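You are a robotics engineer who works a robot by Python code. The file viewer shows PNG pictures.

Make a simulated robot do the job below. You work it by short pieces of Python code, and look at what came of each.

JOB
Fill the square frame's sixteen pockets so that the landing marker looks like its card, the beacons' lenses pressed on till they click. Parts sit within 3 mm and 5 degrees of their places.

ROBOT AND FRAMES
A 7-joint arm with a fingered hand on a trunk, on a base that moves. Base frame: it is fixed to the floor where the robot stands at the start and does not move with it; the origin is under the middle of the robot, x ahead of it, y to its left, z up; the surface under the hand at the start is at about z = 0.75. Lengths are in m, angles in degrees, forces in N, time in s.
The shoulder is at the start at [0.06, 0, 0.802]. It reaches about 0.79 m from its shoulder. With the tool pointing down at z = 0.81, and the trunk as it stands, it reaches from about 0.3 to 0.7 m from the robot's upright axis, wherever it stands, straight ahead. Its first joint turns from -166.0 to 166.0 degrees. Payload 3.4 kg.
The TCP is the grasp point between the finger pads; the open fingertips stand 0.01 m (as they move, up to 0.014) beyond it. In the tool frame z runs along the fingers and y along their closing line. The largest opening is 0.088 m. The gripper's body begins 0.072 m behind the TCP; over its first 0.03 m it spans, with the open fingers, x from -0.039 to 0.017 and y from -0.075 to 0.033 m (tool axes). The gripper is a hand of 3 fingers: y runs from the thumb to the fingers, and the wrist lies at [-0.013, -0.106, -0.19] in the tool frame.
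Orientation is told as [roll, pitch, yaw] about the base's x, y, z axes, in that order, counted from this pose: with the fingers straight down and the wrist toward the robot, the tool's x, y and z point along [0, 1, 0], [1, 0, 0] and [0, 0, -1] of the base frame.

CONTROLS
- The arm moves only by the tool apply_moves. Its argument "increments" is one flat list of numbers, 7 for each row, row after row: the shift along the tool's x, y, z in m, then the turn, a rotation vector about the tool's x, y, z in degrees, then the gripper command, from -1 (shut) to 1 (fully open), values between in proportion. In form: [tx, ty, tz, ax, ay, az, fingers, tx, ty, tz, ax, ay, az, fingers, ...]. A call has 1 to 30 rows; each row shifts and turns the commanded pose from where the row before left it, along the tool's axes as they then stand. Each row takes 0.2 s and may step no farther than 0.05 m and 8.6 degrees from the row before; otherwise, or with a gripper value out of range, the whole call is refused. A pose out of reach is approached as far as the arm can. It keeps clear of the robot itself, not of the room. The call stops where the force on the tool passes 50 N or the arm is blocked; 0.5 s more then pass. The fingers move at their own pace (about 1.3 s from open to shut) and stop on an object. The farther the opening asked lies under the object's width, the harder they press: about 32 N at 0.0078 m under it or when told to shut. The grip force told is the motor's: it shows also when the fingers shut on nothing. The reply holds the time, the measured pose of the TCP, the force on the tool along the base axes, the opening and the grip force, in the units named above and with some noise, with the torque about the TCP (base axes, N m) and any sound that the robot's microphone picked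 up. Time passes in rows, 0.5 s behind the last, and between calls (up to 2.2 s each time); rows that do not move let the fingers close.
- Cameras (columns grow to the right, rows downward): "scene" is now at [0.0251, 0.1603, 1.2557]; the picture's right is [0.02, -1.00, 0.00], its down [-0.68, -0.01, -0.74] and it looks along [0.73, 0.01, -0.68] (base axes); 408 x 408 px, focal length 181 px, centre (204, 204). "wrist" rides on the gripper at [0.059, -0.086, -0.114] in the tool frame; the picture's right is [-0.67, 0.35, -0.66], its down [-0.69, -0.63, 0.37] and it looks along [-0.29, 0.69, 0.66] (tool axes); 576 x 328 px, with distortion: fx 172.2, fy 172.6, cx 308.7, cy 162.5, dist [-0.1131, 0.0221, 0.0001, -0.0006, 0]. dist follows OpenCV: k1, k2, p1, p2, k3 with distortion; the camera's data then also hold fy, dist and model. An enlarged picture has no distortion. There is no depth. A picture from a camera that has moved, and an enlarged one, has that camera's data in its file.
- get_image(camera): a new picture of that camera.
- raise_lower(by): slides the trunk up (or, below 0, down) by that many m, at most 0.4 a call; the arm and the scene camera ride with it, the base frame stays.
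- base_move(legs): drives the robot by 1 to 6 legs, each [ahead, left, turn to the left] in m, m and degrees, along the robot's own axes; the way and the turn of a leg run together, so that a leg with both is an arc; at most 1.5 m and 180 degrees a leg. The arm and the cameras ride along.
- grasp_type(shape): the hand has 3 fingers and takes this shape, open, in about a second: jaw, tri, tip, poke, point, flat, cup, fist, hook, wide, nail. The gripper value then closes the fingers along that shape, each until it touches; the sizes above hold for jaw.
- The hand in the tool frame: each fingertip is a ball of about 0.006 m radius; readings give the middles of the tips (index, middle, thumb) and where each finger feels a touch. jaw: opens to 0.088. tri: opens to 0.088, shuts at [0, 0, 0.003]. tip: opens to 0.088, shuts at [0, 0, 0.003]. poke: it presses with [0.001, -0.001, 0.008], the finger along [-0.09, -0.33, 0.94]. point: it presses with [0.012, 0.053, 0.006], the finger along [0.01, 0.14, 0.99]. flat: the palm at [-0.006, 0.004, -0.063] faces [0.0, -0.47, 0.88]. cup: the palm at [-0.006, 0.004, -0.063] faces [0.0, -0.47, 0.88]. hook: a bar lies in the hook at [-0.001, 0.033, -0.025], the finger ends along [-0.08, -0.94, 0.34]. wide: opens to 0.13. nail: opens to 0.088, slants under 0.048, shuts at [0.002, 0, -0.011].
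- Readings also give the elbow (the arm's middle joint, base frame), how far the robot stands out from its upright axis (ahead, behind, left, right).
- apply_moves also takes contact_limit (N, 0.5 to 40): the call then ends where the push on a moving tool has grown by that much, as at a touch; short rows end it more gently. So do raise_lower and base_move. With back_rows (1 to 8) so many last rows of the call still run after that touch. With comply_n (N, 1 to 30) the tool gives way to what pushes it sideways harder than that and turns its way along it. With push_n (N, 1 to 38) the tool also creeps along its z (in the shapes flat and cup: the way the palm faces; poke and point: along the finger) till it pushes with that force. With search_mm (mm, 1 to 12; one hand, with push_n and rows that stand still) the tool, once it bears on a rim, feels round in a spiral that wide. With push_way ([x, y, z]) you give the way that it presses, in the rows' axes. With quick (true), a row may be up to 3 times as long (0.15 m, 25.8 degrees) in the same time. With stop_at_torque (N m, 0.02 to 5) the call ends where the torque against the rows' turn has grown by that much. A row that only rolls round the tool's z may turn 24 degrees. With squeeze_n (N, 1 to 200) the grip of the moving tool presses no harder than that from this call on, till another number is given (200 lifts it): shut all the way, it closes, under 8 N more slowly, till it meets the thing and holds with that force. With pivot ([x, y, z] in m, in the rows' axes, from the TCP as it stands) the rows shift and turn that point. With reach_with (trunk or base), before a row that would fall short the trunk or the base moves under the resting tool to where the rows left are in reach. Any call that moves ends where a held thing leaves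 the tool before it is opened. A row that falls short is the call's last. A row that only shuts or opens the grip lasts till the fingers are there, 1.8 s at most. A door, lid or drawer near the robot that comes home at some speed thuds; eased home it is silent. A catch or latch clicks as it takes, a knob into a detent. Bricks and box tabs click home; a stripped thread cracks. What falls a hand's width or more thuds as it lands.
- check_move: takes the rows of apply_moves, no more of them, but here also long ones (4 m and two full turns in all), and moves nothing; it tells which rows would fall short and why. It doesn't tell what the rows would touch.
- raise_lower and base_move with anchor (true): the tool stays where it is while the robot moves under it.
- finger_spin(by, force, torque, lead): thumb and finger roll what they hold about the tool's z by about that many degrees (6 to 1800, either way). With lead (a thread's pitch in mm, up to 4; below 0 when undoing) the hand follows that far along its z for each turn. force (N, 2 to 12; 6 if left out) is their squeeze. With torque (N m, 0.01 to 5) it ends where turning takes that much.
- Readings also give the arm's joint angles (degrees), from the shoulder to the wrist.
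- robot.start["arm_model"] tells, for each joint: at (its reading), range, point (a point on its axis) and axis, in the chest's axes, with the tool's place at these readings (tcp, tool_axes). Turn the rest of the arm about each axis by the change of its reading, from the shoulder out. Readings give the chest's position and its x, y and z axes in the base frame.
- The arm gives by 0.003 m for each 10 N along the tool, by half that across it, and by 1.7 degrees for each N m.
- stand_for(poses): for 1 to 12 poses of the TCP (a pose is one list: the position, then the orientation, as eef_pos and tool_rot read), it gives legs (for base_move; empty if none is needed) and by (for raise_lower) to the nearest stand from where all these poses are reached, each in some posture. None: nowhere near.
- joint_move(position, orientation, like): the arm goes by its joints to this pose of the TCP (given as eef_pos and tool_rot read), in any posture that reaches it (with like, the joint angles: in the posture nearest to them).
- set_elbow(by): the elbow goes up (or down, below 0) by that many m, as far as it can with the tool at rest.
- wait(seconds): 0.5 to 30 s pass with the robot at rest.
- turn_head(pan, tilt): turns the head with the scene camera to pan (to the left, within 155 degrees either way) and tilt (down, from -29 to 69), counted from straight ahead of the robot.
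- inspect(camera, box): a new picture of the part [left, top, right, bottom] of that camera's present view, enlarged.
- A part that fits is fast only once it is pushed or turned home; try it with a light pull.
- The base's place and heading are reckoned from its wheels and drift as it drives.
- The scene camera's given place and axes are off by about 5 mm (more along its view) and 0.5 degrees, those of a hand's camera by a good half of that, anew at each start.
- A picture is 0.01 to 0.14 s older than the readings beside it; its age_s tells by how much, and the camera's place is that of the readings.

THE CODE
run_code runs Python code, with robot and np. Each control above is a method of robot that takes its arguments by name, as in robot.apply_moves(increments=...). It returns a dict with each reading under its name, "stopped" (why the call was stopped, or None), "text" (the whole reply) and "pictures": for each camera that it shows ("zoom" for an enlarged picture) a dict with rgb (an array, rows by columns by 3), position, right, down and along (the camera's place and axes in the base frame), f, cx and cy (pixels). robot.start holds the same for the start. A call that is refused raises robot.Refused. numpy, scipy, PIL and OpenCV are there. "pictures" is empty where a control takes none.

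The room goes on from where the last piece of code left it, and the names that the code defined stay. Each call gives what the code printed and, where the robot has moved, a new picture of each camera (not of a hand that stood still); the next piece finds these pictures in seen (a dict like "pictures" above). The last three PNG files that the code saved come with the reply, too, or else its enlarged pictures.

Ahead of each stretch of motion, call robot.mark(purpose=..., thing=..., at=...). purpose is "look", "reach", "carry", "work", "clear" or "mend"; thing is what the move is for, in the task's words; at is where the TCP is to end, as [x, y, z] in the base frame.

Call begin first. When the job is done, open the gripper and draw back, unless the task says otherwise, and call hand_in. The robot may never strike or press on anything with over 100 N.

Request:
begin()

```text
The code runs in /workdir/runs/start0.
t: 0.0
eef_pos: [0.4525, 0.017, 1.0478]
tool_rot: [0.0, 0.0, 0.0]
wrist_force: [1.6, -0.5, -0.3]
torque: [0.0, -0.01, -0.02]
width: 0.0877
gripper_force: 0.1
shape: jaw
fingertips: [[0.0055, 0.0487, 0.002], [-0.0091, 0.0504, 0.0035], [0.0009, -0.0511, 0.0014]]
joint angles: [-0.4, -1.5, 0.6, 64.1, -0.6, 80.4, 0.9]
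elbow: [0.0848, -0.0004, 1.0646]
trunk travel left (down, up): [-0.275, 0.315]
robot x, y, heading: [-0.0002, -0.0039, -0.3]
stands out: [0.517, 0.245, 0.237, 0.236]
chest position: [0.0001, -0.0001, 0.8021]
chest axes: [[1.0, 0.0, 0.0005], [0.0, 1.0, -0.0006], [-0.0005, 0.0006, 1.0]]
head pan, tilt: [1.1, 42.7]
at 0 s; pictures: scene, wrist
```

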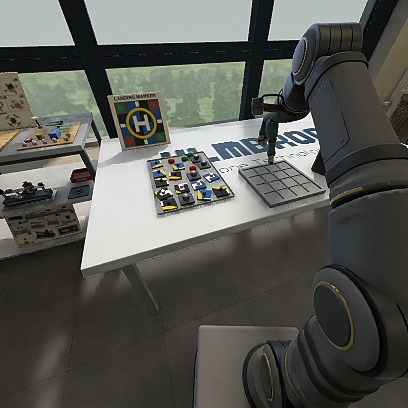

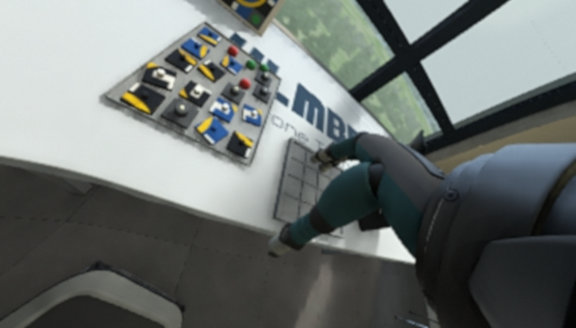

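```python
from PIL import Image
import cv2, json
def save(p,name):
    Image.fromarray(p['rgb']).save(name)
r1=robot.inspect(camera='scene',box=[105,85,175,155]); save(r1['pictures']['zoom'],'card.png')
r2=robot.inspect(camera='scene',box=[140,135,240,225]); save(r2['pictures']['zoom'],'tray.png')
r3=robot.inspect(camera='scene',box=[232,135,332,225]); save(r3['pictures']['zoom'],'frame.png')
for r in (r1,r2,r3):
    p=r['pictures']['zoom']; print({k:(v if k!='rgb' else v.shape) for k,v in p.items()})
print(r1['text'])
print(robot.start.keys())
print(robot.start['arm_model'])
for k,p in robot.start['pictures'].items(): print(k,{kk:(v if kk!='rgb' else v.shape) for kk,v in p.items()})
```

```text
{'position': array([0.0251, 0.1603, 1.2557]), 'right': array([ 1.880e-02, -9.998e-01,  6.000e-04]), 'down': array([-0.6778, -0.0131, -0.7351]), 'along': array([ 0.735 ,  0.0134, -0.678 ]), 'f': 1054.7, 'cx': 577.0, 'cy': 693.6, 'age_s': 0.109, 'rgb': (408, 408, 3)}
{'position': array([0.0251, 0.1603, 1.2557]), 'right': array([ 1.880e-02, -9.998e-01,  6.000e-04]), 'down': array([-0.6778, -0.0131, -0.7351]), 'along': array([ 0.735 ,  0.0134, -0.678 ]), 'f': 738.3, 'cx': 261.1, 'cy': 301.9, 'age_s': 0.109, 'rgb': (408, 408, 3)}
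{'position': array([0.0251, 0.1603, 1.2557]), 'right': array([ 1.880e-02, -9.998e-01,  6.000e-04]), 'down': array([-0.6778, -0.0131, -0.7351]), 'along': array([ 0.735 ,  0.0134, -0.678 ]), 'f': 738.3, 'cx': -114.2, 'cy': 301.9, 'age_s': 0.109, 'rgb': (408, 408, 3)}
5.83 times; it has an f, cx and cy of its own
dict_keys(['stopped', 'text', 't', 'eef_pos', 'tool_rot', 'wrist_force', 'torque', 'width', 'gripper_force', 'shape', 'fingertips', 'joint angles', 'elbow', 'trunk travel left (down, up)', 'robot x, y, heading', 'stands out', 'chest position', 'chest axes', 'head pan, tilt', 'pictures', 'arm_model'])
{'at': [-0.38, -1.51, 0.62, 64.14, -0.6, 80.38, 0.91], 'range': [[-164.0, 164.0], [-84.0, 118.0], [-147.0, 147.0], [2.0, 147.0], [-164.0, 164.0], [-115.0, 115.0], [-172.0, 172.0]], 'point': [[0.0603, -0.0004, -0.1532], [0.0604, -0.0004, 0.0003], [0.0584, -0.0005, 0.0784], [0.0879, 0.0, 0.2615], [0.1604, 0.0012, 0.3376], [0.348, 0.0045, 0.4346], [0.3901, 0.0045, 0.3787]], 'axis': [[-0.0005, 0.0006, -1.0], [-0.0067, 1.0, 0.0006], [-0.0259, -0.0007, 0.9997], [-0.0175, 0.9998, 0.0003], [0.8881, 0.0155, 0.4594], [-0.0127, 0.9999, -0.009], [0.6014, 0.0005, -0.7989]], 'slides': [False, False, False, False, False, False, False], 'tcp': [0.4538, 0.0173, 0.2448], 'tool_axes': [[-0.0001, 1.0, 0.0006], [1.0, 0.0001, -0.0005], [-0.0005, 0.0006, -1.0]]}
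scene {'position': array([0.0251, 0.1603, 1.2557]), 'right': array([ 1.880e-02, -9.998e-01,  6.000e-04]), 'down': array([-0.6778, -0.0131, -0.7351]), 'along': array([ 0.735 ,  0.0134, -0.678 ]), 'f': 181.0, 'cx': 204.0, 'cy': 204.0, 'age_s': 0.109, 'rgb': (408, 408, 3)}
wrist {'position': array([0.3678, 0.0776, 1.1608]), 'right': array([ 0.349 , -0.669 ,  0.6563]), 'down': array([-0.6296, -0.6861, -0.3645]), 'along': array([ 0.6942, -0.2859, -0.6607]), 'f': 172.2, 'cx': 308.7, 'cy': 162.5, 'fy': 172.6, 'dist': array([-1.131e-01,  2.210e-02,  1.000e-04, -6.000e-04,  0.000e+00]), 'model': 'radial', 'age_s': 0.115, 'rgb': (328, 576, 3)}
at 0 s; pictures: card.png, tray.png, frame.png
```

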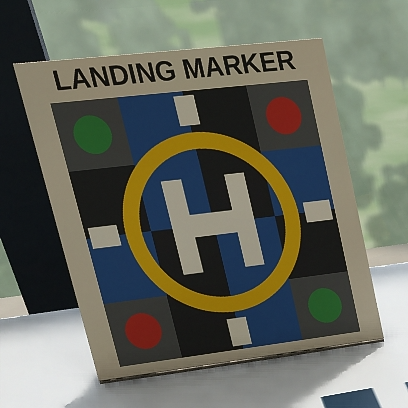

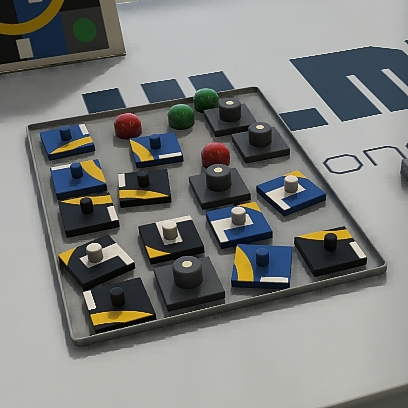

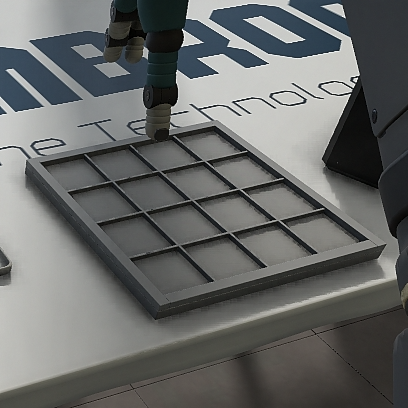

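```python
def zoom(box,cam='scene'):
    return robot.inspect(camera=cam,box=[float(b) for b in box])['pictures']['zoom']
def proj(p,P):
    P=np.asarray(P,float); d=P-p['position']
    x=d@p['right']; y=d@p['down']; z=d@p['along']
    a=x/z; b=y/z
    if p.get('dist') is not None:
        k1,k2,p1,p2,k3=p['dist']; r2=a*a+b*b; s=1+k1*r2+k2*r2*r2+k3*r2**3
        a,b=a*s+2*p1*a*b+p2*(r2+2*a*a), b*s+p1*(r2+2*b*b)+2*p2*a*b
    return np.stack([p['cx']+p['f']*a,p['cy']+p.get('fy',p['f'])*b],-1)
def ray(p,uv):
    uv=np.asarray(uv,float)
    a=(uv[...,0]-p['cx'])/p['f']; b=(uv[...,1]-p['cy'])/p.get('fy',p['f'])
    if p.get('dist') is not None:
        k1,k2,p1,p2,k3=p['dist']; x,y=a.copy(),b.copy()
        for _ in range(30):
            r2=x*x+y*y; s=1+k1*r2+k2*r2*r2+k3*r2**3
            x,y=(a-2*p1*x*y-p2*(r2+2*x*x))/s,(b-p1*(r2+2*y*y)-2*p2*x*y)/s
        a,b=x,y
    return a[...,None]*p['right']+b[...,None]*p['down']+p['along']
def hit(p,uv,z):
    d=ray(p,uv); t=(z-p['position'][2])/d[...,2]
    return p['position']+t[...,None]*d
def mosaic(box,n=3,cam='scene',S=6):
    # tiles of 68 px at 6x, averaged over n shots
    l,t,r,b=box
    nx=int(np.ceil((r-l)/68)); ny=int(np.ceil((b-t)/68))
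    out=np.zeros((ny*408,nx*408,3)); base=None
    for j in range(ny):
        for i in range(nx):
            acc=0
            for k in range(n):
                p=zoom([l+68*i,t+68*j,l+68*i+68,t+68*j+68],cam); acc=acc+p['rgb'].astype(float)
            out[j*408:(j+1)*408,i*408:(i+1)*408]=acc/n
            if base is None: base=dict(p)
    base['rgb']=out.round().astype(np.uint8)
    return base
M0=mosaic([100,85,370,221],n=3)
print({k:v for k,v in M0.items() if k!='rgb'},M0['rgb'].shape)
save(M0,'m0.png')
def crop(p,box,s=2,gamma=1.0):
    l,t,r,b=box; im=p['rgb'][t:b,l:r]
    im=cv2.resize(im,None,fx=s,fy=s,interpolation=cv2.INTER_CUBIC)
    if gamma!=1: im=(255*(im/255.)**gamma).astype(np.uint8)
    return im
Image.fromarray(crop(M0,[270,360,830,800],2.2,0.75)).save('tray.png')
Image.fromarray(crop(M0,[800,400,1400,780],2,0.75)).save('frame.png')
```

```text
{'position': array([0.0251, 0.1603, 1.2557]), 'right': array([ 1.880e-02, -9.998e-01,  6.000e-04]), 'down': array([-0.6778, -0.0131, -0.7351]), 'along': array([ 0.735 ,  0.0134, -0.678 ]), 'f': 1085.7, 'cx': 624.0, 'cy': 714.0, 'age_s': 0.109} (816, 1632, 3)
at 0 s; pictures: m0.png, tray.png, frame.png
```

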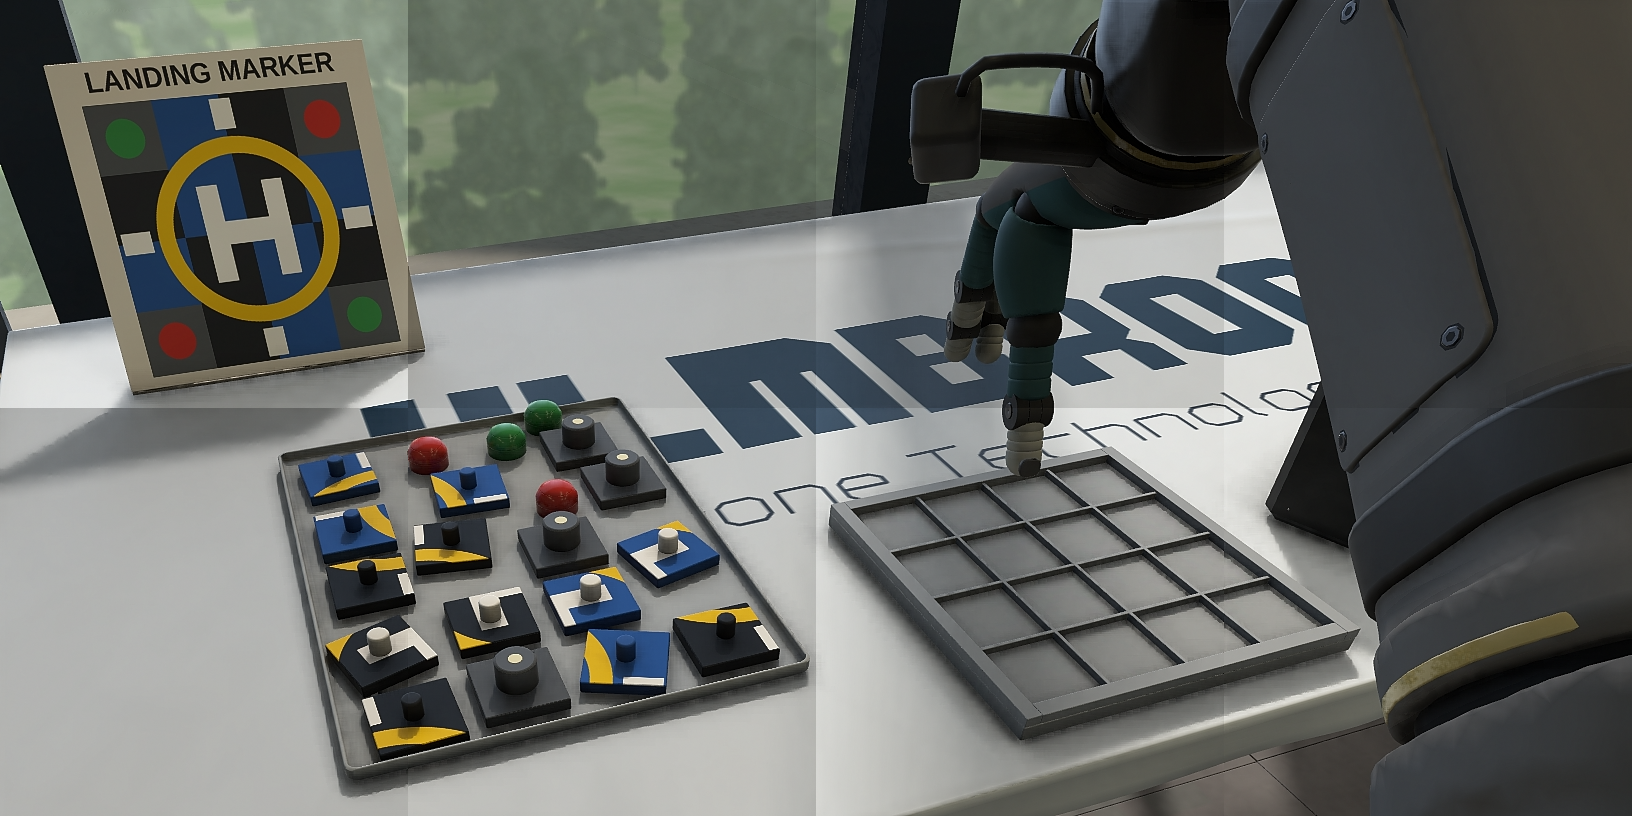

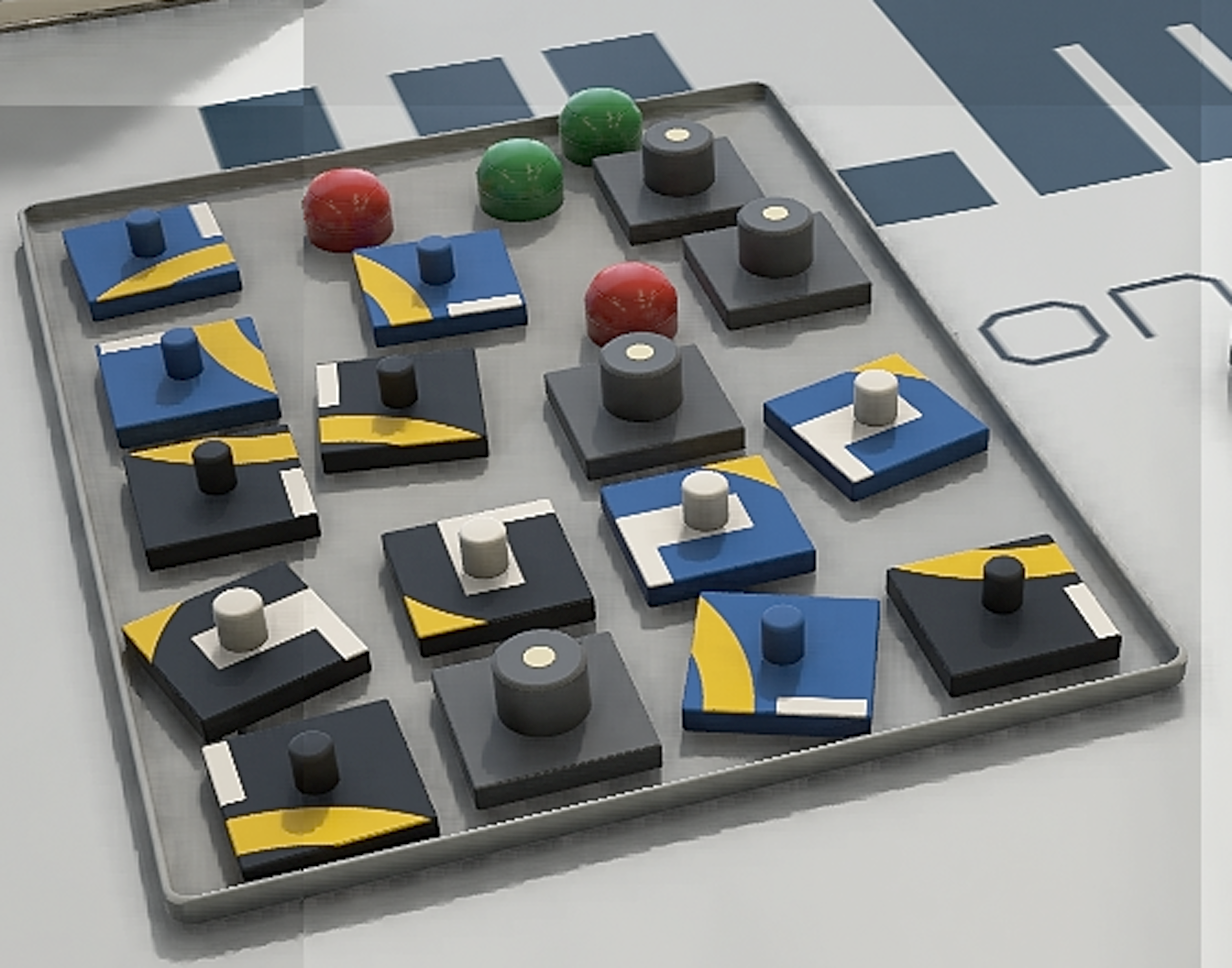

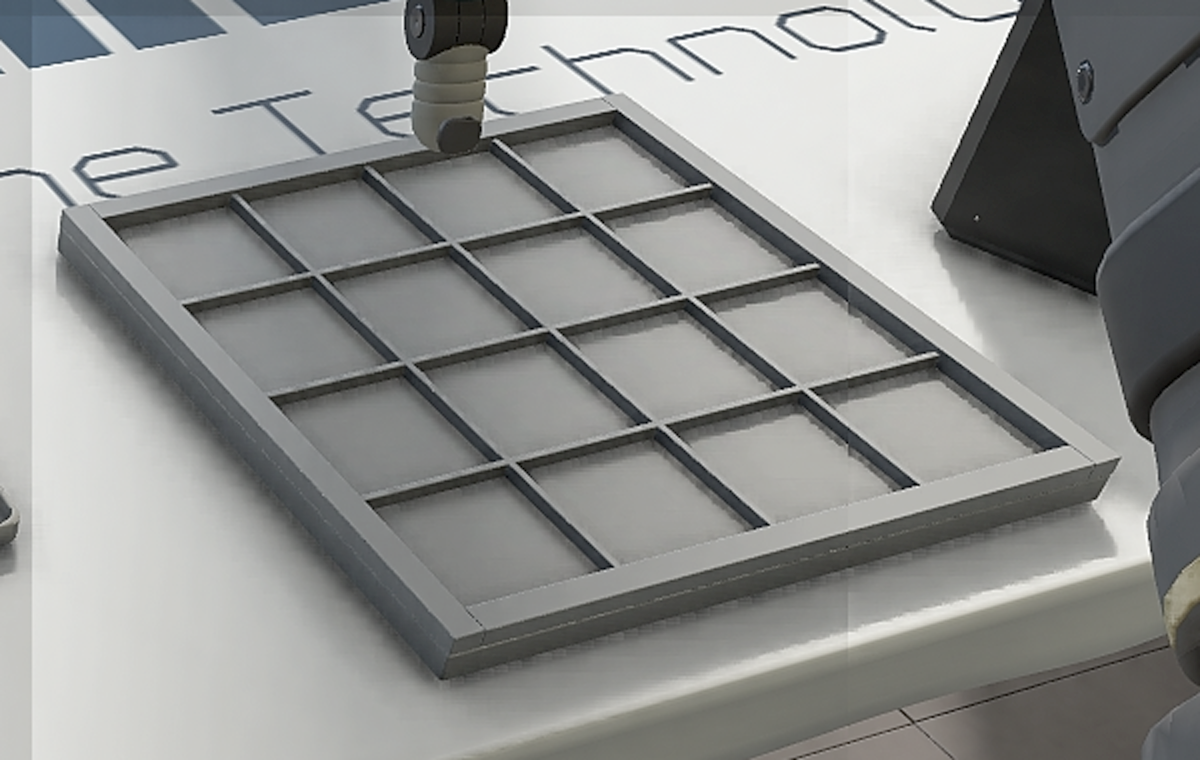

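```python
def ortho(p,x0,x1,y0,y1,z,s=4000,gamma=1.0):
    # rows: x decreasing (far at top); cols: y decreasing (left at left)
    H=int((x1-x0)*s); W=int((y1-y0)*s)
    xs=x1-(np.arange(H)+.5)/s; ys=y1-(np.arange(W)+.5)/s
    X,Y=np.meshgrid(xs,ys,indexing='ij')
    P=np.stack([X,Y,np.full_like(X,z)],-1)
    uv=proj(p,P).astype(np.float32)-0.5
    im=cv2.remap(p['rgb'],uv[...,0],uv[...,1],cv2.INTER_CUBIC)
    if gamma!=1: im=(255*(im/255.)**gamma).astype(np.uint8)
    return im
src=np.float32([[82,107],[348,82],[399,342],[152,378]])
Hm=cv2.getPerspectiveTransform(src,np.float32([[50,50],[850,50],[850,850],[50,850]]))
card=cv2.warpPerspective(M0['rgb'],Hm,(900,900),flags=cv2.INTER_CUBIC)
Image.fromarray((255*(card/255.)**0.7).astype(np.uint8)).save('card.png')
for uv in [(280,455),(618,397),(808,660),(347,770),(832,504),(1110,447),(1360,629),(1027,721)]:
    print(uv,hit(M0,uv,0.76).round(4))
Image.fromarray(ortho(M0,0.40,0.80,0.08,0.42,0.76,3000,0.75)).save('tray.png')
Image.fromarray(ortho(M0,0.40,0.75,-0.27,0.08,0.76,3000,0.75)).save('frame.png')
```

```text
(280, 455) [0.9032 0.4889 0.76  ]
(618, 397) [1.023  0.1846 0.76  ]
(808, 660) [0.6217 0.0402 0.76  ]
(347, 770) [0.5064 0.3457 0.76  ]
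(832, 504) [ 0.8299 -0.0022  0.76  ]
(1110, 447) [ 0.9329 -0.2695  0.76  ]
(1360, 629) [ 0.6653 -0.37    0.76  ]
(1027, 721) [ 0.5608 -0.0996  0.76  ]
at 0 s; pictures: card.png, tray.png, frame.png
```

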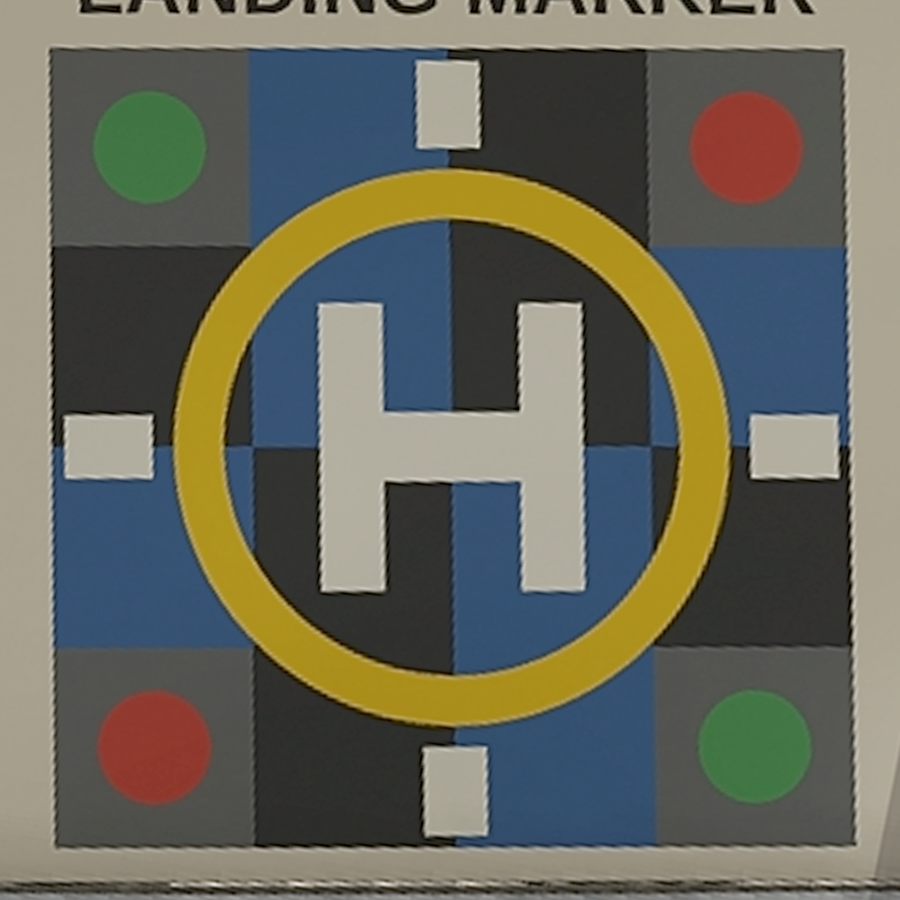

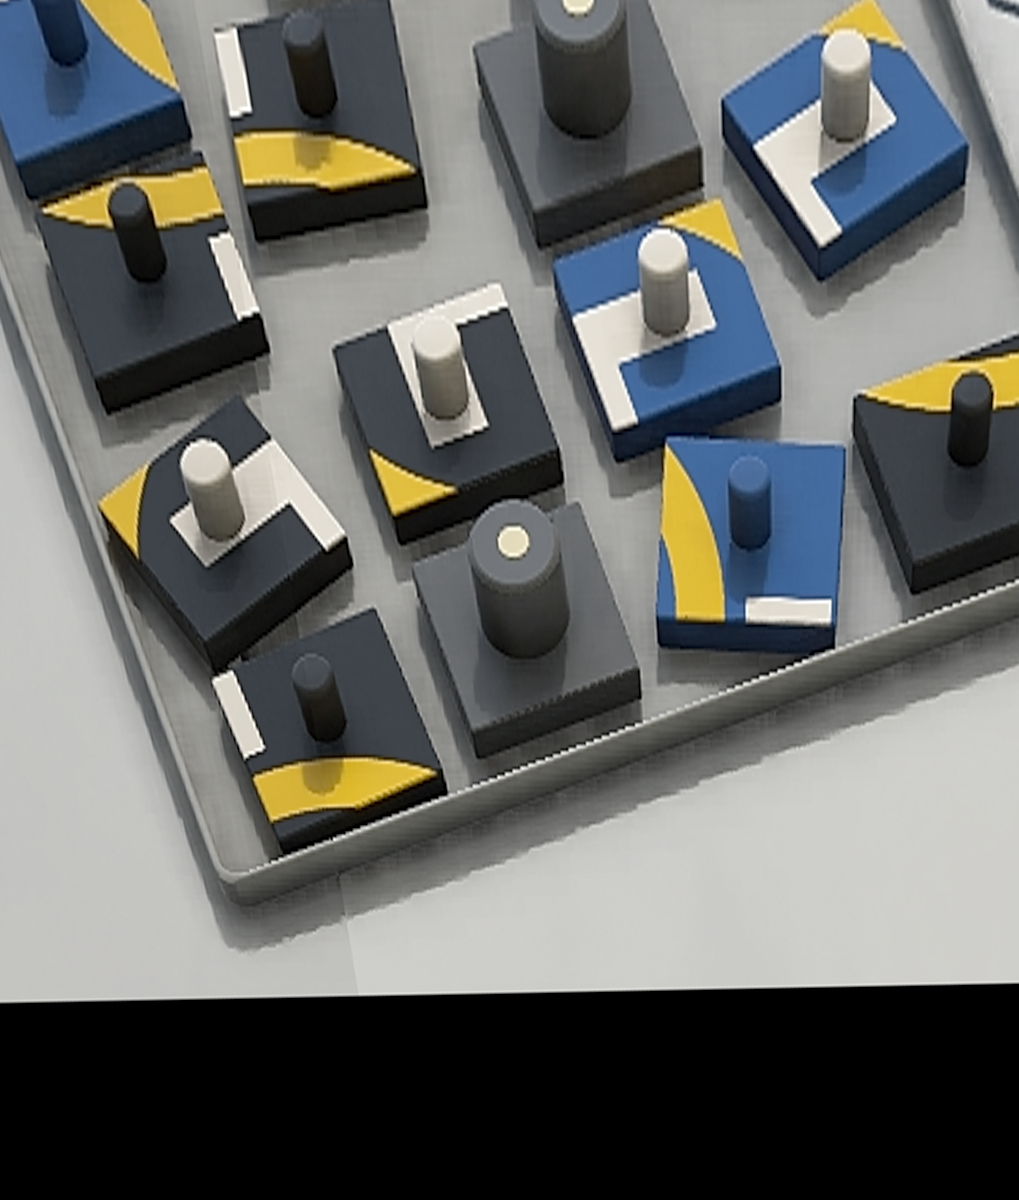

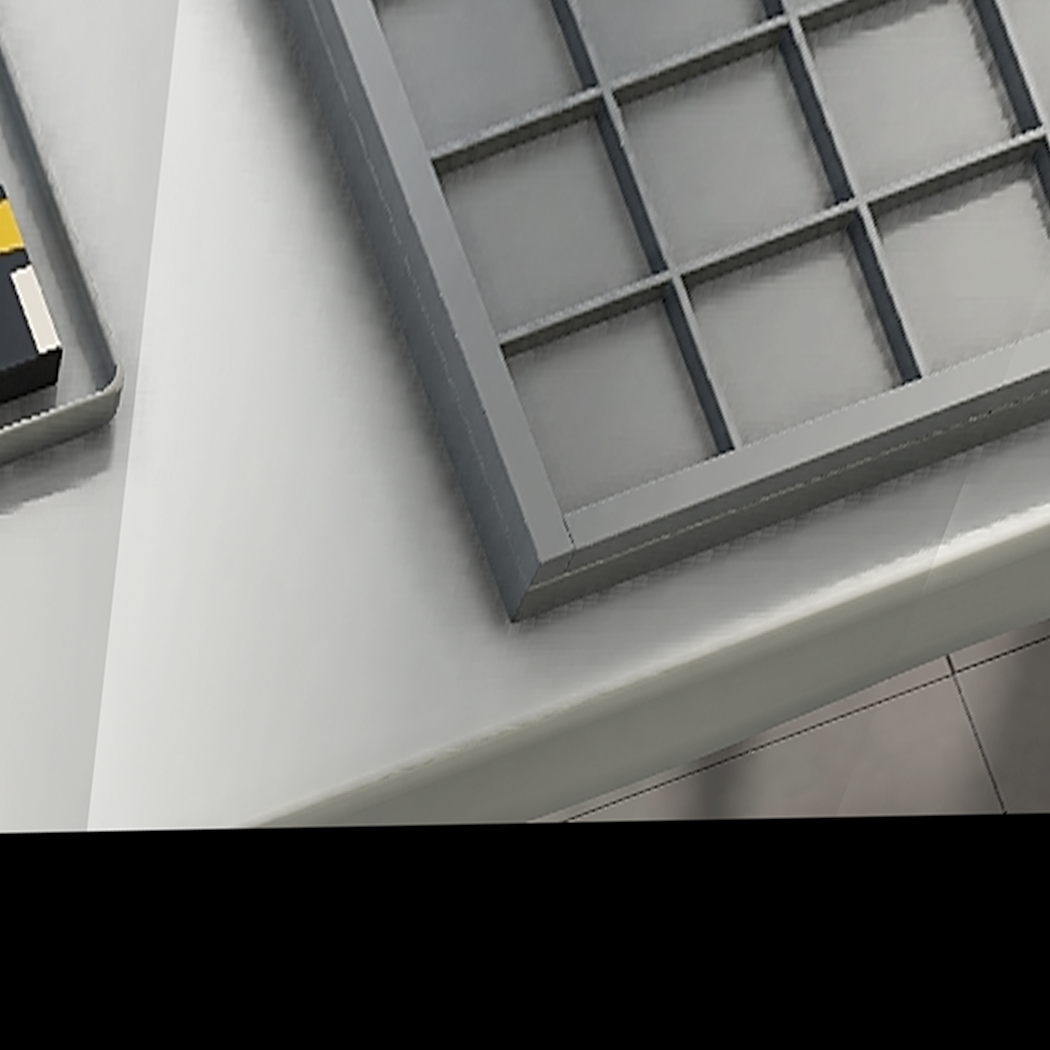

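```python
w1=zoom([95,10,295,175],'wrist'); print({k:(v if k!='rgb' else v.shape) for k,v in w1.items()}); save(w1,'w1.png')
w2=zoom([250,120,370,250],'wrist'); print({k:(v if k!='rgb' else v.shape) for k,v in w2.items()}); save(w2,'w2.png')
sc=robot.get_image(camera='scene')['pictures']['scene']
Image.fromarray(crop(sc,[0,0,408,408],3,0.7)).save('sc.png')
```

```text
{'position': array([0.3678, 0.0776, 1.1608]), 'right': array([ 0.349 , -0.669 ,  0.6563]), 'down': array([-0.6296, -0.6861, -0.3645]), 'along': array([ 0.6942, -0.2859, -0.6607]), 'f': 294.5, 'cx': 512.3, 'cy': 301.5, 'age_s': 0.115, 'rgb': (326, 576, 3)}
{'position': array([0.3678, 0.0776, 1.1608]), 'right': array([ 0.349 , -0.669 ,  0.6563]), 'down': array([-0.6296, -0.6861, -0.3645]), 'along': array([ 0.6942, -0.2859, -0.6607]), 'f': 417.3, 'cx': 284.4, 'cy': 104.9, 'age_s': 0.115, 'rgb': (326, 576, 3)}
at 0 s; pictures: w1.png, w2.png, sc.png
```

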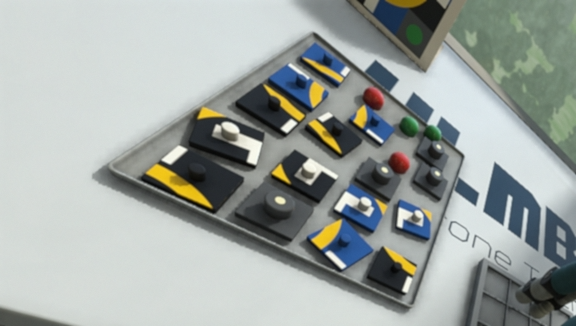

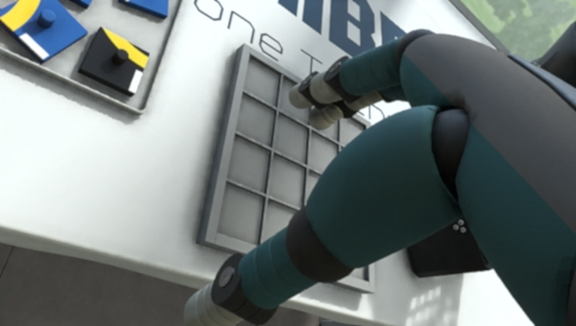

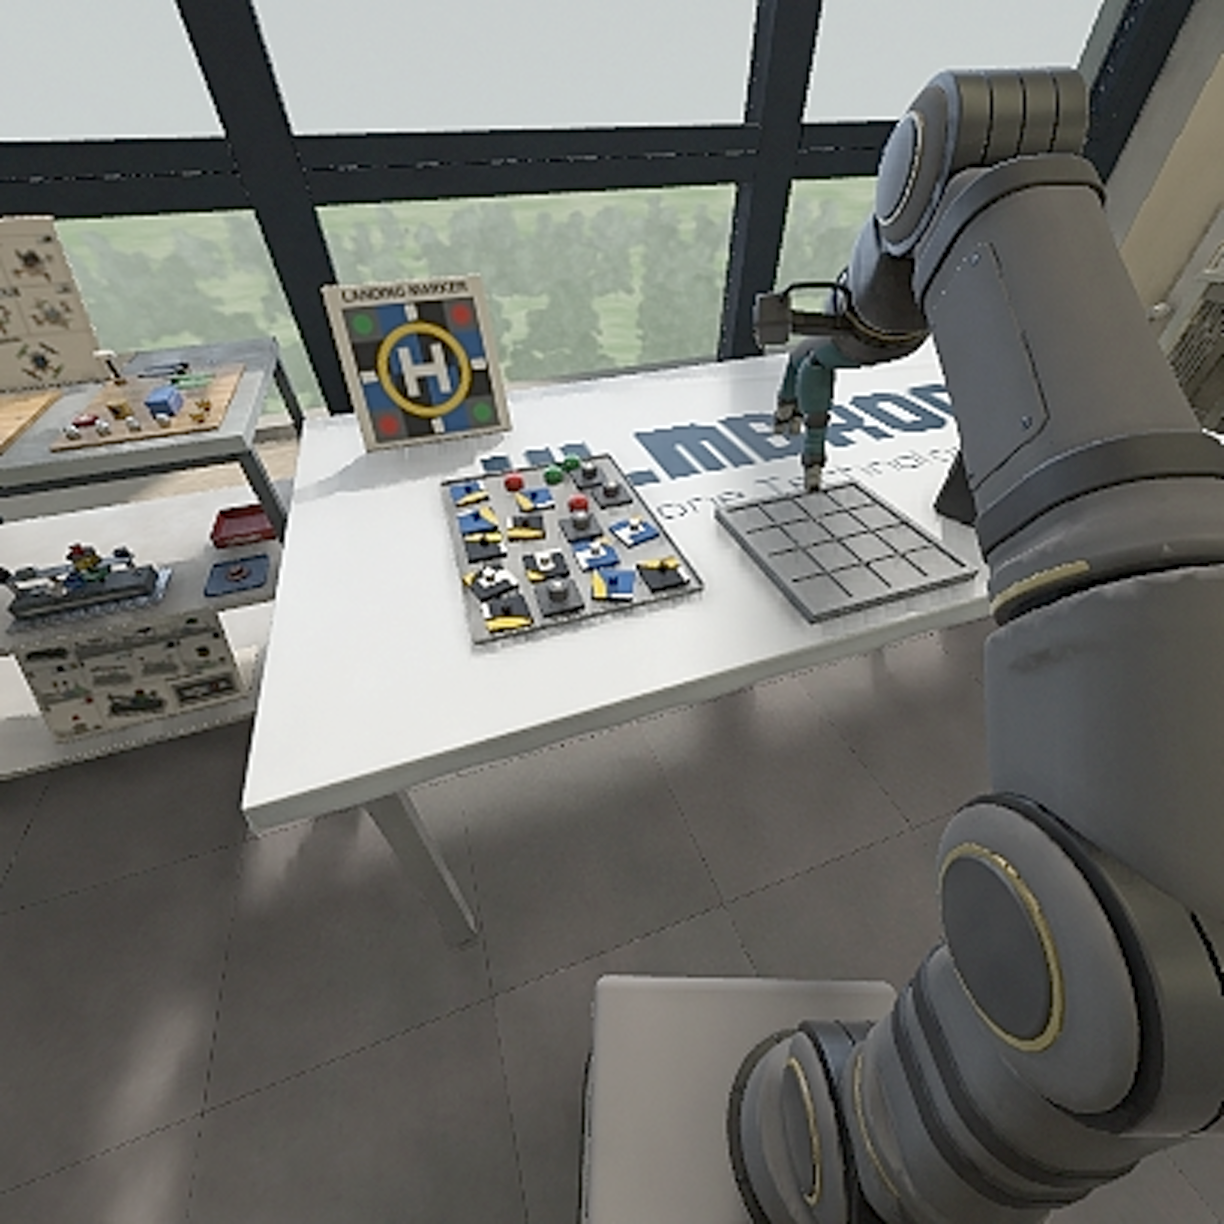

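```python
def tri(obs):
    A=np.zeros((3,3)); b=np.zeros(3)
    for p,uv in obs:
        d=ray(p,np.array(uv,float)); d=d/np.linalg.norm(d); Q=np.eye(3)-np.outer(d,d); A+=Q; b+=Q@p['position']
    X=np.linalg.solve(A,b)
    return X,[np.round(proj(p,X)-uv,1) for p,uv in obs]
for a,b in [((515,658.5),(278.5,201)),((560.5,520),(381.5,173)),((622,457),(436.5,175)),((578,421.5),(439,149)),((347,770),(109,166)),((808,660),(410,307)),((280,455),(314,33))]:
    X,e=tri([(M0,a),(w1,b)]); print(X.round(4),e)
for a,b in [((832,504),(243,44)),((1027,721),(204,243))]:
    X,e=tri([(M0,a),(w2,b)]); print(X.round(4),e)
for uv in [(244/3,808/3),(303/3,418/3),(720/3,682/3),(985/3,598/3)]:
    print('table',hit(sc,uv,0.75).round(3))
Image.fromarray(ortho(M0,0.49,1.05,0.02,0.52,0.762,2200,0.75)).save('tray.png')
Image.fromarray(ortho(sc,0.0,1.4,-0.7,0.9,0.75,700,0.75)).save('frame.png')
```

```text
[0.5911 0.246  0.7852] [array([-2.1, -1.8]), array([0.5, 1.6])]
[0.7444 0.222  0.7948] [array([1.1, 1.1]), array([-0.1, -0.8])]
[0.846  0.1768 0.7933] [array([0.4, 0.5]), array([-0. , -0.3])]
[0.9188 0.2174 0.7868] [array([0.8, 1.1]), array([ 0. , -0.6])]
[0.5136 0.3501 0.7553] [array([-3.1, -2.9]), array([1.3, 3.1])]
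[0.6122 0.0455 0.769 ] [array([-4.6, -1.2]), array([1.2, 1.9])]
[0.9083 0.4909 0.7575] [array([-0.1, -0.2]), array([-0. ,  0.3])]
[0.7787 0.0102 0.7922] [array([-2.5, -0.7]), array([0.7, 1.4])]
[ 0.5469 -0.0899  0.7723] [array([-4.8,  0.5]), array([2.2, 1.7])]
table [0.281 0.528 0.75 ]
table [1.201 0.874 0.75 ]
table [0.451 0.038 0.75 ]
table [ 0.613 -0.356  0.75 ]
at 0 s; pictures: tray.png, frame.png
```

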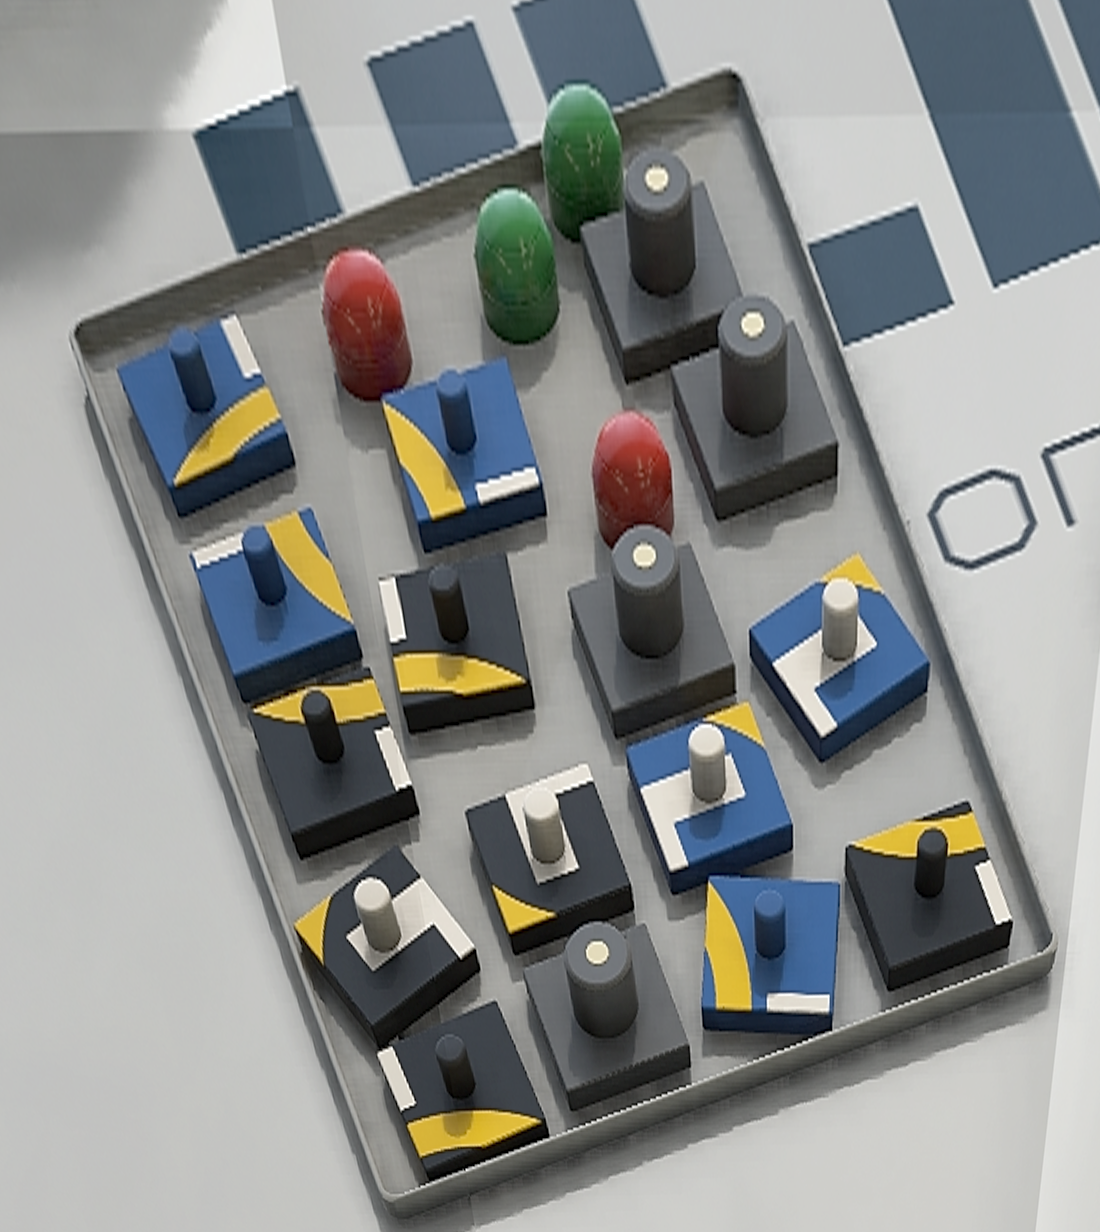

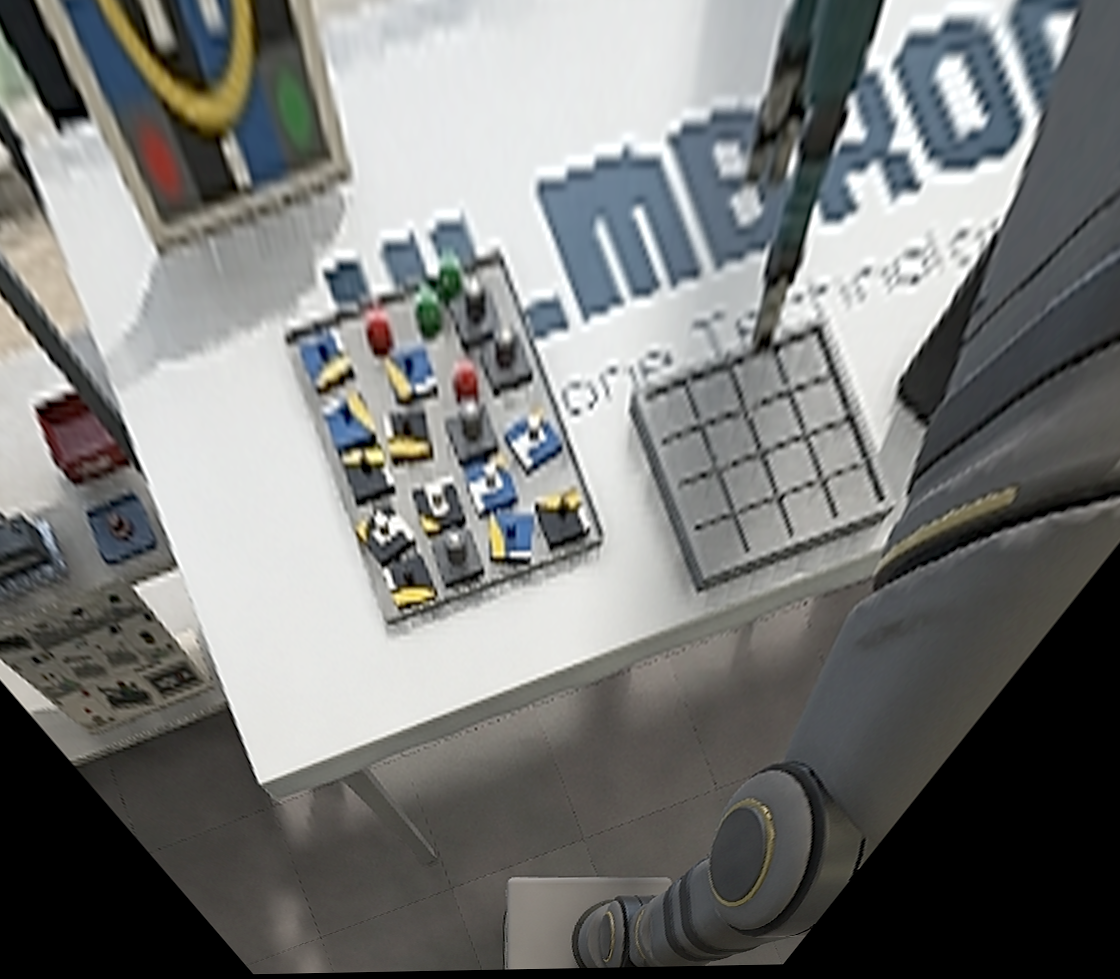

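```python
th=np.radians(20.6); U=np.array([np.cos(th),np.sin(th)]); V=np.array([-np.sin(th),np.cos(th)])
def uv2(u,v): return u*U+v*V
pts=[(0.963,0.096,35),(0.998,-0.10,20),(0.947,-0.122,15),(0.73,-0.53,-15),(0.535,-0.53,-30),(0.535,-0.34,-10),(0.64,-0.137,10),(0.635,0.1,45)]
poses=[[*uv2(u,v),0.78,0,0,y] for u,v,y in pts]
r=robot.stand_for(poses=[[float(a) for a in p] for p in poses]); print(r)
for uv in [(470/3,940/3),(905/3,668/3),(600/3,978/3),(890/3,982/3)]:
    for z in (0,0.25,0.3):
        X=hit(sc,uv,z); print(uv,z,X.round(3),round(X[:2]@U,3),round(X[:2]@V,3))
z1=zoom([190,270,330,408]); Image.fromarray(crop(z1,[0,0,408,408],2,0.6)).save('z1.png')
```

```text
{'stopped': None, 'text': 'legs: [[0.375, 0.075, 0.0]]\nby: -0.1', 'legs': [[0.375, 0.075, 0.0]], 'by': -0.1, 'pictures': {}}
(156.66666666666666, 313.3333333333333) 0 [0.384 0.459 0.   ] 0.521 0.295
(156.66666666666666, 313.3333333333333) 0.25 [0.312 0.4   0.25 ] 0.433 0.264
(156.66666666666666, 313.3333333333333) 0.3 [0.298 0.388 0.3  ] 0.416 0.258
(301.6666666666667, 222.66666666666666) 0 [ 1.15  -0.719  0.   ] 0.824 -1.077
(301.6666666666667, 222.66666666666666) 0.25 [ 0.926 -0.544  0.25 ] 0.676 -0.835
(301.6666666666667, 222.66666666666666) 0.3 [ 0.882 -0.509  0.3  ] 0.646 -0.786
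(200.0, 326.0) 0 [0.322 0.189 0.   ] 0.368 0.063
(200.0, 326.0) 0.25 [0.263 0.183 0.25 ] 0.311 0.079
(200.0, 326.0) 0.3 [0.251 0.182 0.3  ] 0.299 0.082
(296.6666666666667, 327.3333333333333) 0 [ 0.326 -0.38   0.   ] 0.172 -0.471
(296.6666666666667, 327.3333333333333) 0.25 [ 0.266 -0.273  0.25 ] 0.153 -0.349
(296.6666666666667, 327.3333333333333) 0.3 [ 0.254 -0.251  0.3  ] 0.15 -0.325
at 0 s; pictures: scene, wrist, z1.png
```

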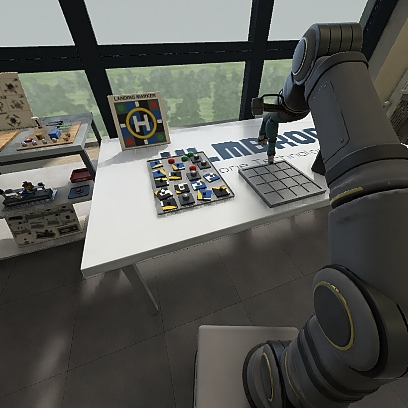

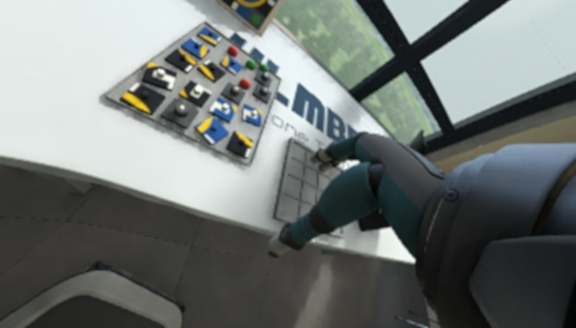

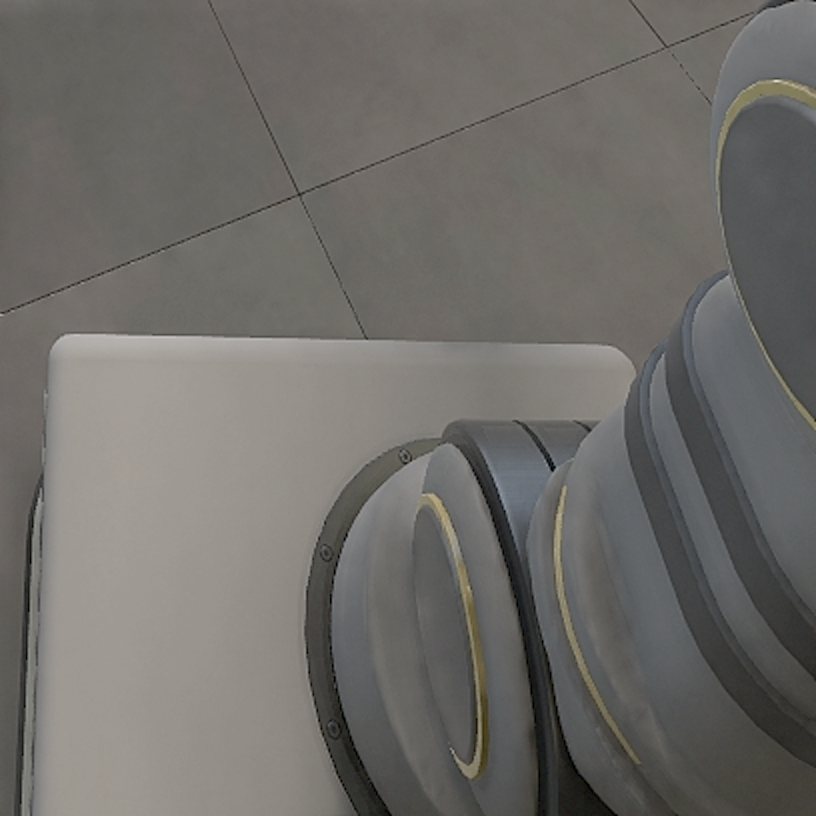

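```python
import time
from scipy.spatial.transform import Rotation as Rot
from scipy.optimize import least_squares
AM=robot.start['arm_model']
_at=np.array(AM['at']); _pt=np.array(AM['point']); _ax=np.array(AM['axis']); _ax/=np.linalg.norm(_ax,axis=1)[:,None]
_rng=np.array(AM['range']); _tcp=np.array(AM['tcp']); _ta=np.array(AM['tool_axes']).T
def fk(q,all=False):
    R=np.eye(3); t=np.zeros(3); pts=[]
    for i in range(7):
        pts.append(R@_pt[i]+t)
        Ri=Rot.from_rotvec(_ax[i]*np.radians(q[i]-_at[i])).as_matrix()
        t=R@(_pt[i]-Ri@_pt[i])+t; R=R@Ri
    if all: return R@_tcp+t,R@_ta,pts
    return R@_tcp+t,R@_ta
R0=np.array([[0,1,0],[1,0,0],[0,0,-1.]])
def Rtool(rpy): return Rot.from_euler('xyz',rpy,degrees=True).as_matrix()@R0
def ik(p,R,q0=None):
    q0=_at.copy() if q0 is None else q0
    def f(q):
        pp,RR=fk(q); return np.r_[(pp-p)*1000,Rot.from_matrix(RR@R.T).as_rotvec()*300,0.01*q[2]]
    s=least_squares(f,np.clip(q0,_rng[:,0]+1,_rng[:,1]-1),bounds=(_rng[:,0],_rng[:,1]))
    return s.x,np.linalg.norm(s.fun[:6])
for z in (0.47,0.5):
    for px in [(305,620),(400,445),(350,800)]:
        X=hit(z1,np.array(px)/2,z); print(z,px,X.round(3),'r',np.hypot(X[0]-0.06,X[1]).round(3))
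# table edge
for uv in [(244/3,808/3),(500/3,740/3),(720/3,680/3),(985/3,598/3)]:
    X=hit(sc,uv,0.75); print('edge u',(X[:2]@U).round(3),'v',(X[:2]@V).round(3))
items={'B1':(0.963,0.096),'G':(1.003,-0.10),'bf':(0.947,-0.122),'K4':(0.64,-0.137),'bn':(0.63,0.0),'K2':(0.63,0.09),'p30':(0.535,-0.34),'p33':(0.535,-0.53),'p03':(0.73,-0.53)}
ur,vr=0.275,-0.08
for lift in (0,0.06,0.12,0.17):
    out=[]
    for k,(u,v) in items.items():
        p=np.array([u-ur,v-vr,0.778-0.802-lift]); yaw=np.degrees(np.arctan2(p[1],p[0]-0.06)) if k[0]!='p' else 0
        q,e=ik(p,Rtool([0,0,yaw])); out.append(f"{k}:e{e:.0f} j2={q[1]:.0f} j4={q[3]:.0f}")
    print(lift,out)
```

```text
0.47 (305, 620) [0.083 0.039 0.47 ] r 0.046
0.47 (400, 445) [ 0.16  -0.028  0.47 ] r 0.104
0.47 (350, 800) [0.018 0.026 0.47 ] r 0.05
0.5 (305, 620) [0.081 0.044 0.5  ] r 0.049
0.5 (400, 445) [ 0.155 -0.021  0.5  ] r 0.097
0.5 (350, 800) [0.018 0.031 0.5  ] r 0.052
edge u 0.449 v 0.395
edge u 0.443 v 0.142
edge u 0.439 v -0.125
edge u 0.448 v -0.549
0 ['B1:e0 j2=58 j4=28', 'G:e9 j2=66 j4=14', 'bf:e0 j2=40 j4=58', 'K4:e0 j2=-30 j4=140', 'bn:e0 j2=-31 j4=141', 'K2:e0 j2=-22 j4=135', 'p30:e0 j2=-10 j4=124', 'p33:e0 j2=31 j4=73', 'p03:e0 j2=57 j4=30']
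0.06 ['B1:e0 j2=55 j4=43', 'G:e0 j2=65 j4=26', 'bf:e0 j2=42 j4=65', 'K4:e2 j2=-24 j4=147', 'bn:e6 j2=-28 j4=147', 'K2:e0 j2=-16 j4=141', 'p30:e0 j2=-4 j4=130', 'p33:e0 j2=34 j4=80', 'p03:e0 j2=55 j4=44']
0.12 ['B1:e0 j2=58 j4=49', 'G:e0 j2=66 j4=36', 'bf:e0 j2=47 j4=69', 'K4:e19 j2=-26 j4=147', 'bn:e23 j2=-28 j4=147', 'K2:e0 j2=-5 j4=146', 'p30:e0 j2=5 j4=134', 'p33:e0 j2=39 j4=83', 'p03:e0 j2=58 j4=50']
0.17 ['B1:e0 j2=63 j4=50', 'G:e0 j2=70 j4=38', 'bf:e0 j2=52 j4=70', 'K4:e24 j2=118 j4=147', 'bn:e28 j2=118 j4=147', 'K2:e0 j2=6 j4=147', 'p30:e0 j2=14 j4=134', 'p33:e0 j2=44 j4=84', 'p03:e0 j2=63 j4=51']
at 0 s; pictures: none, as the robot has not moved
```

```python
tgt=uv2(0.255,-0.08); T=np.radians(20.6)
c,s=np.cos(-T/2),np.sin(-T/2)
leg=np.array([[c,-s],[s,c]])@tgt/(np.sin(T/2)/(T/2))
print(tgt,leg)
hp=tgt+uv2(0.4525,0.017)
robot.mark(purpose='reach',thing='tray of tiles and the square frame',at=[float(hp[0]),float(hp[1]),1.048])
r=robot.base_move(legs=[[float(leg[0]),float(leg[1]),20.6]]); print(r['text'])
r=robot.turn_head(pan=-20,tilt=55); print(r['text'])
```

```text
[0.26684251 0.01483486] [ 0.26662864 -0.03329528]
t: 2.0
eef_pos: [0.6907, 0.1954, 1.0454]
tool_rot: [-0.1, -0.1, 20.8]
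wrist_force: [0.5, 0.0, 0.5]
torque: [-0.02, -0.01, 0.01]
width: 0.0878
gripper_force: 0.0
shape: jaw
fingertips: [[0.0055, 0.0487, 0.002], [-0.0091, 0.0504, 0.0035], [0.0009, -0.0511, 0.0014]]
joint angles: [-0.4, -1.6, 0.6, 64.2, -0.6, 80.4, 0.9]
elbow: [0.3573, 0.0478, 1.0641]
trunk travel left (down, up): [-0.275, 0.315]
robot x, y, heading: [0.2765, 0.0156, 20.8]
stands out: [0.516, 0.28, 0.265, 0.249]
chest position: [0.2742, 0.0165, 0.8012]
chest axes: [[0.9346, 0.3558, 0.0009], [-0.3558, 0.9346, -0.0006], [-0.0011, 0.0002, 1.0]]
head pan, tilt: [1.1, 42.7]
t: 3.2
eef_pos: [0.691, 0.1953, 1.0451]
tool_rot: [-0.1, -0.1, 20.8]
wrist_force: [0.5, 0.2, 1.1]
torque: [-0.01, 0.01, -0.05]
width: 0.0878
gripper_force: 0.1
shape: jaw
fingertips: [[0.0055, 0.0487, 0.002], [-0.0091, 0.0504, 0.0035], [0.0009, -0.0511, 0.0014]]
joint angles: [-0.4, -1.6, 0.6, 64.2, -0.6, 80.3, 0.9]
elbow: [0.3573, 0.0478, 1.0641]
trunk travel left (down, up): [-0.275, 0.315]
robot x, y, heading: [0.2763, 0.0156, 20.8]
stands out: [0.517, 0.28, 0.265, 0.249]
chest position: [0.2742, 0.0165, 0.8012]
chest axes: [[0.9347, 0.3554, 0.0005], [-0.3554, 0.9347, -0.0005], [-0.0006, 0.0003, 1.0]]
head pan, tilt: [-19.9, 54.9]
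at 3 s; pictures: scene, wrist
```

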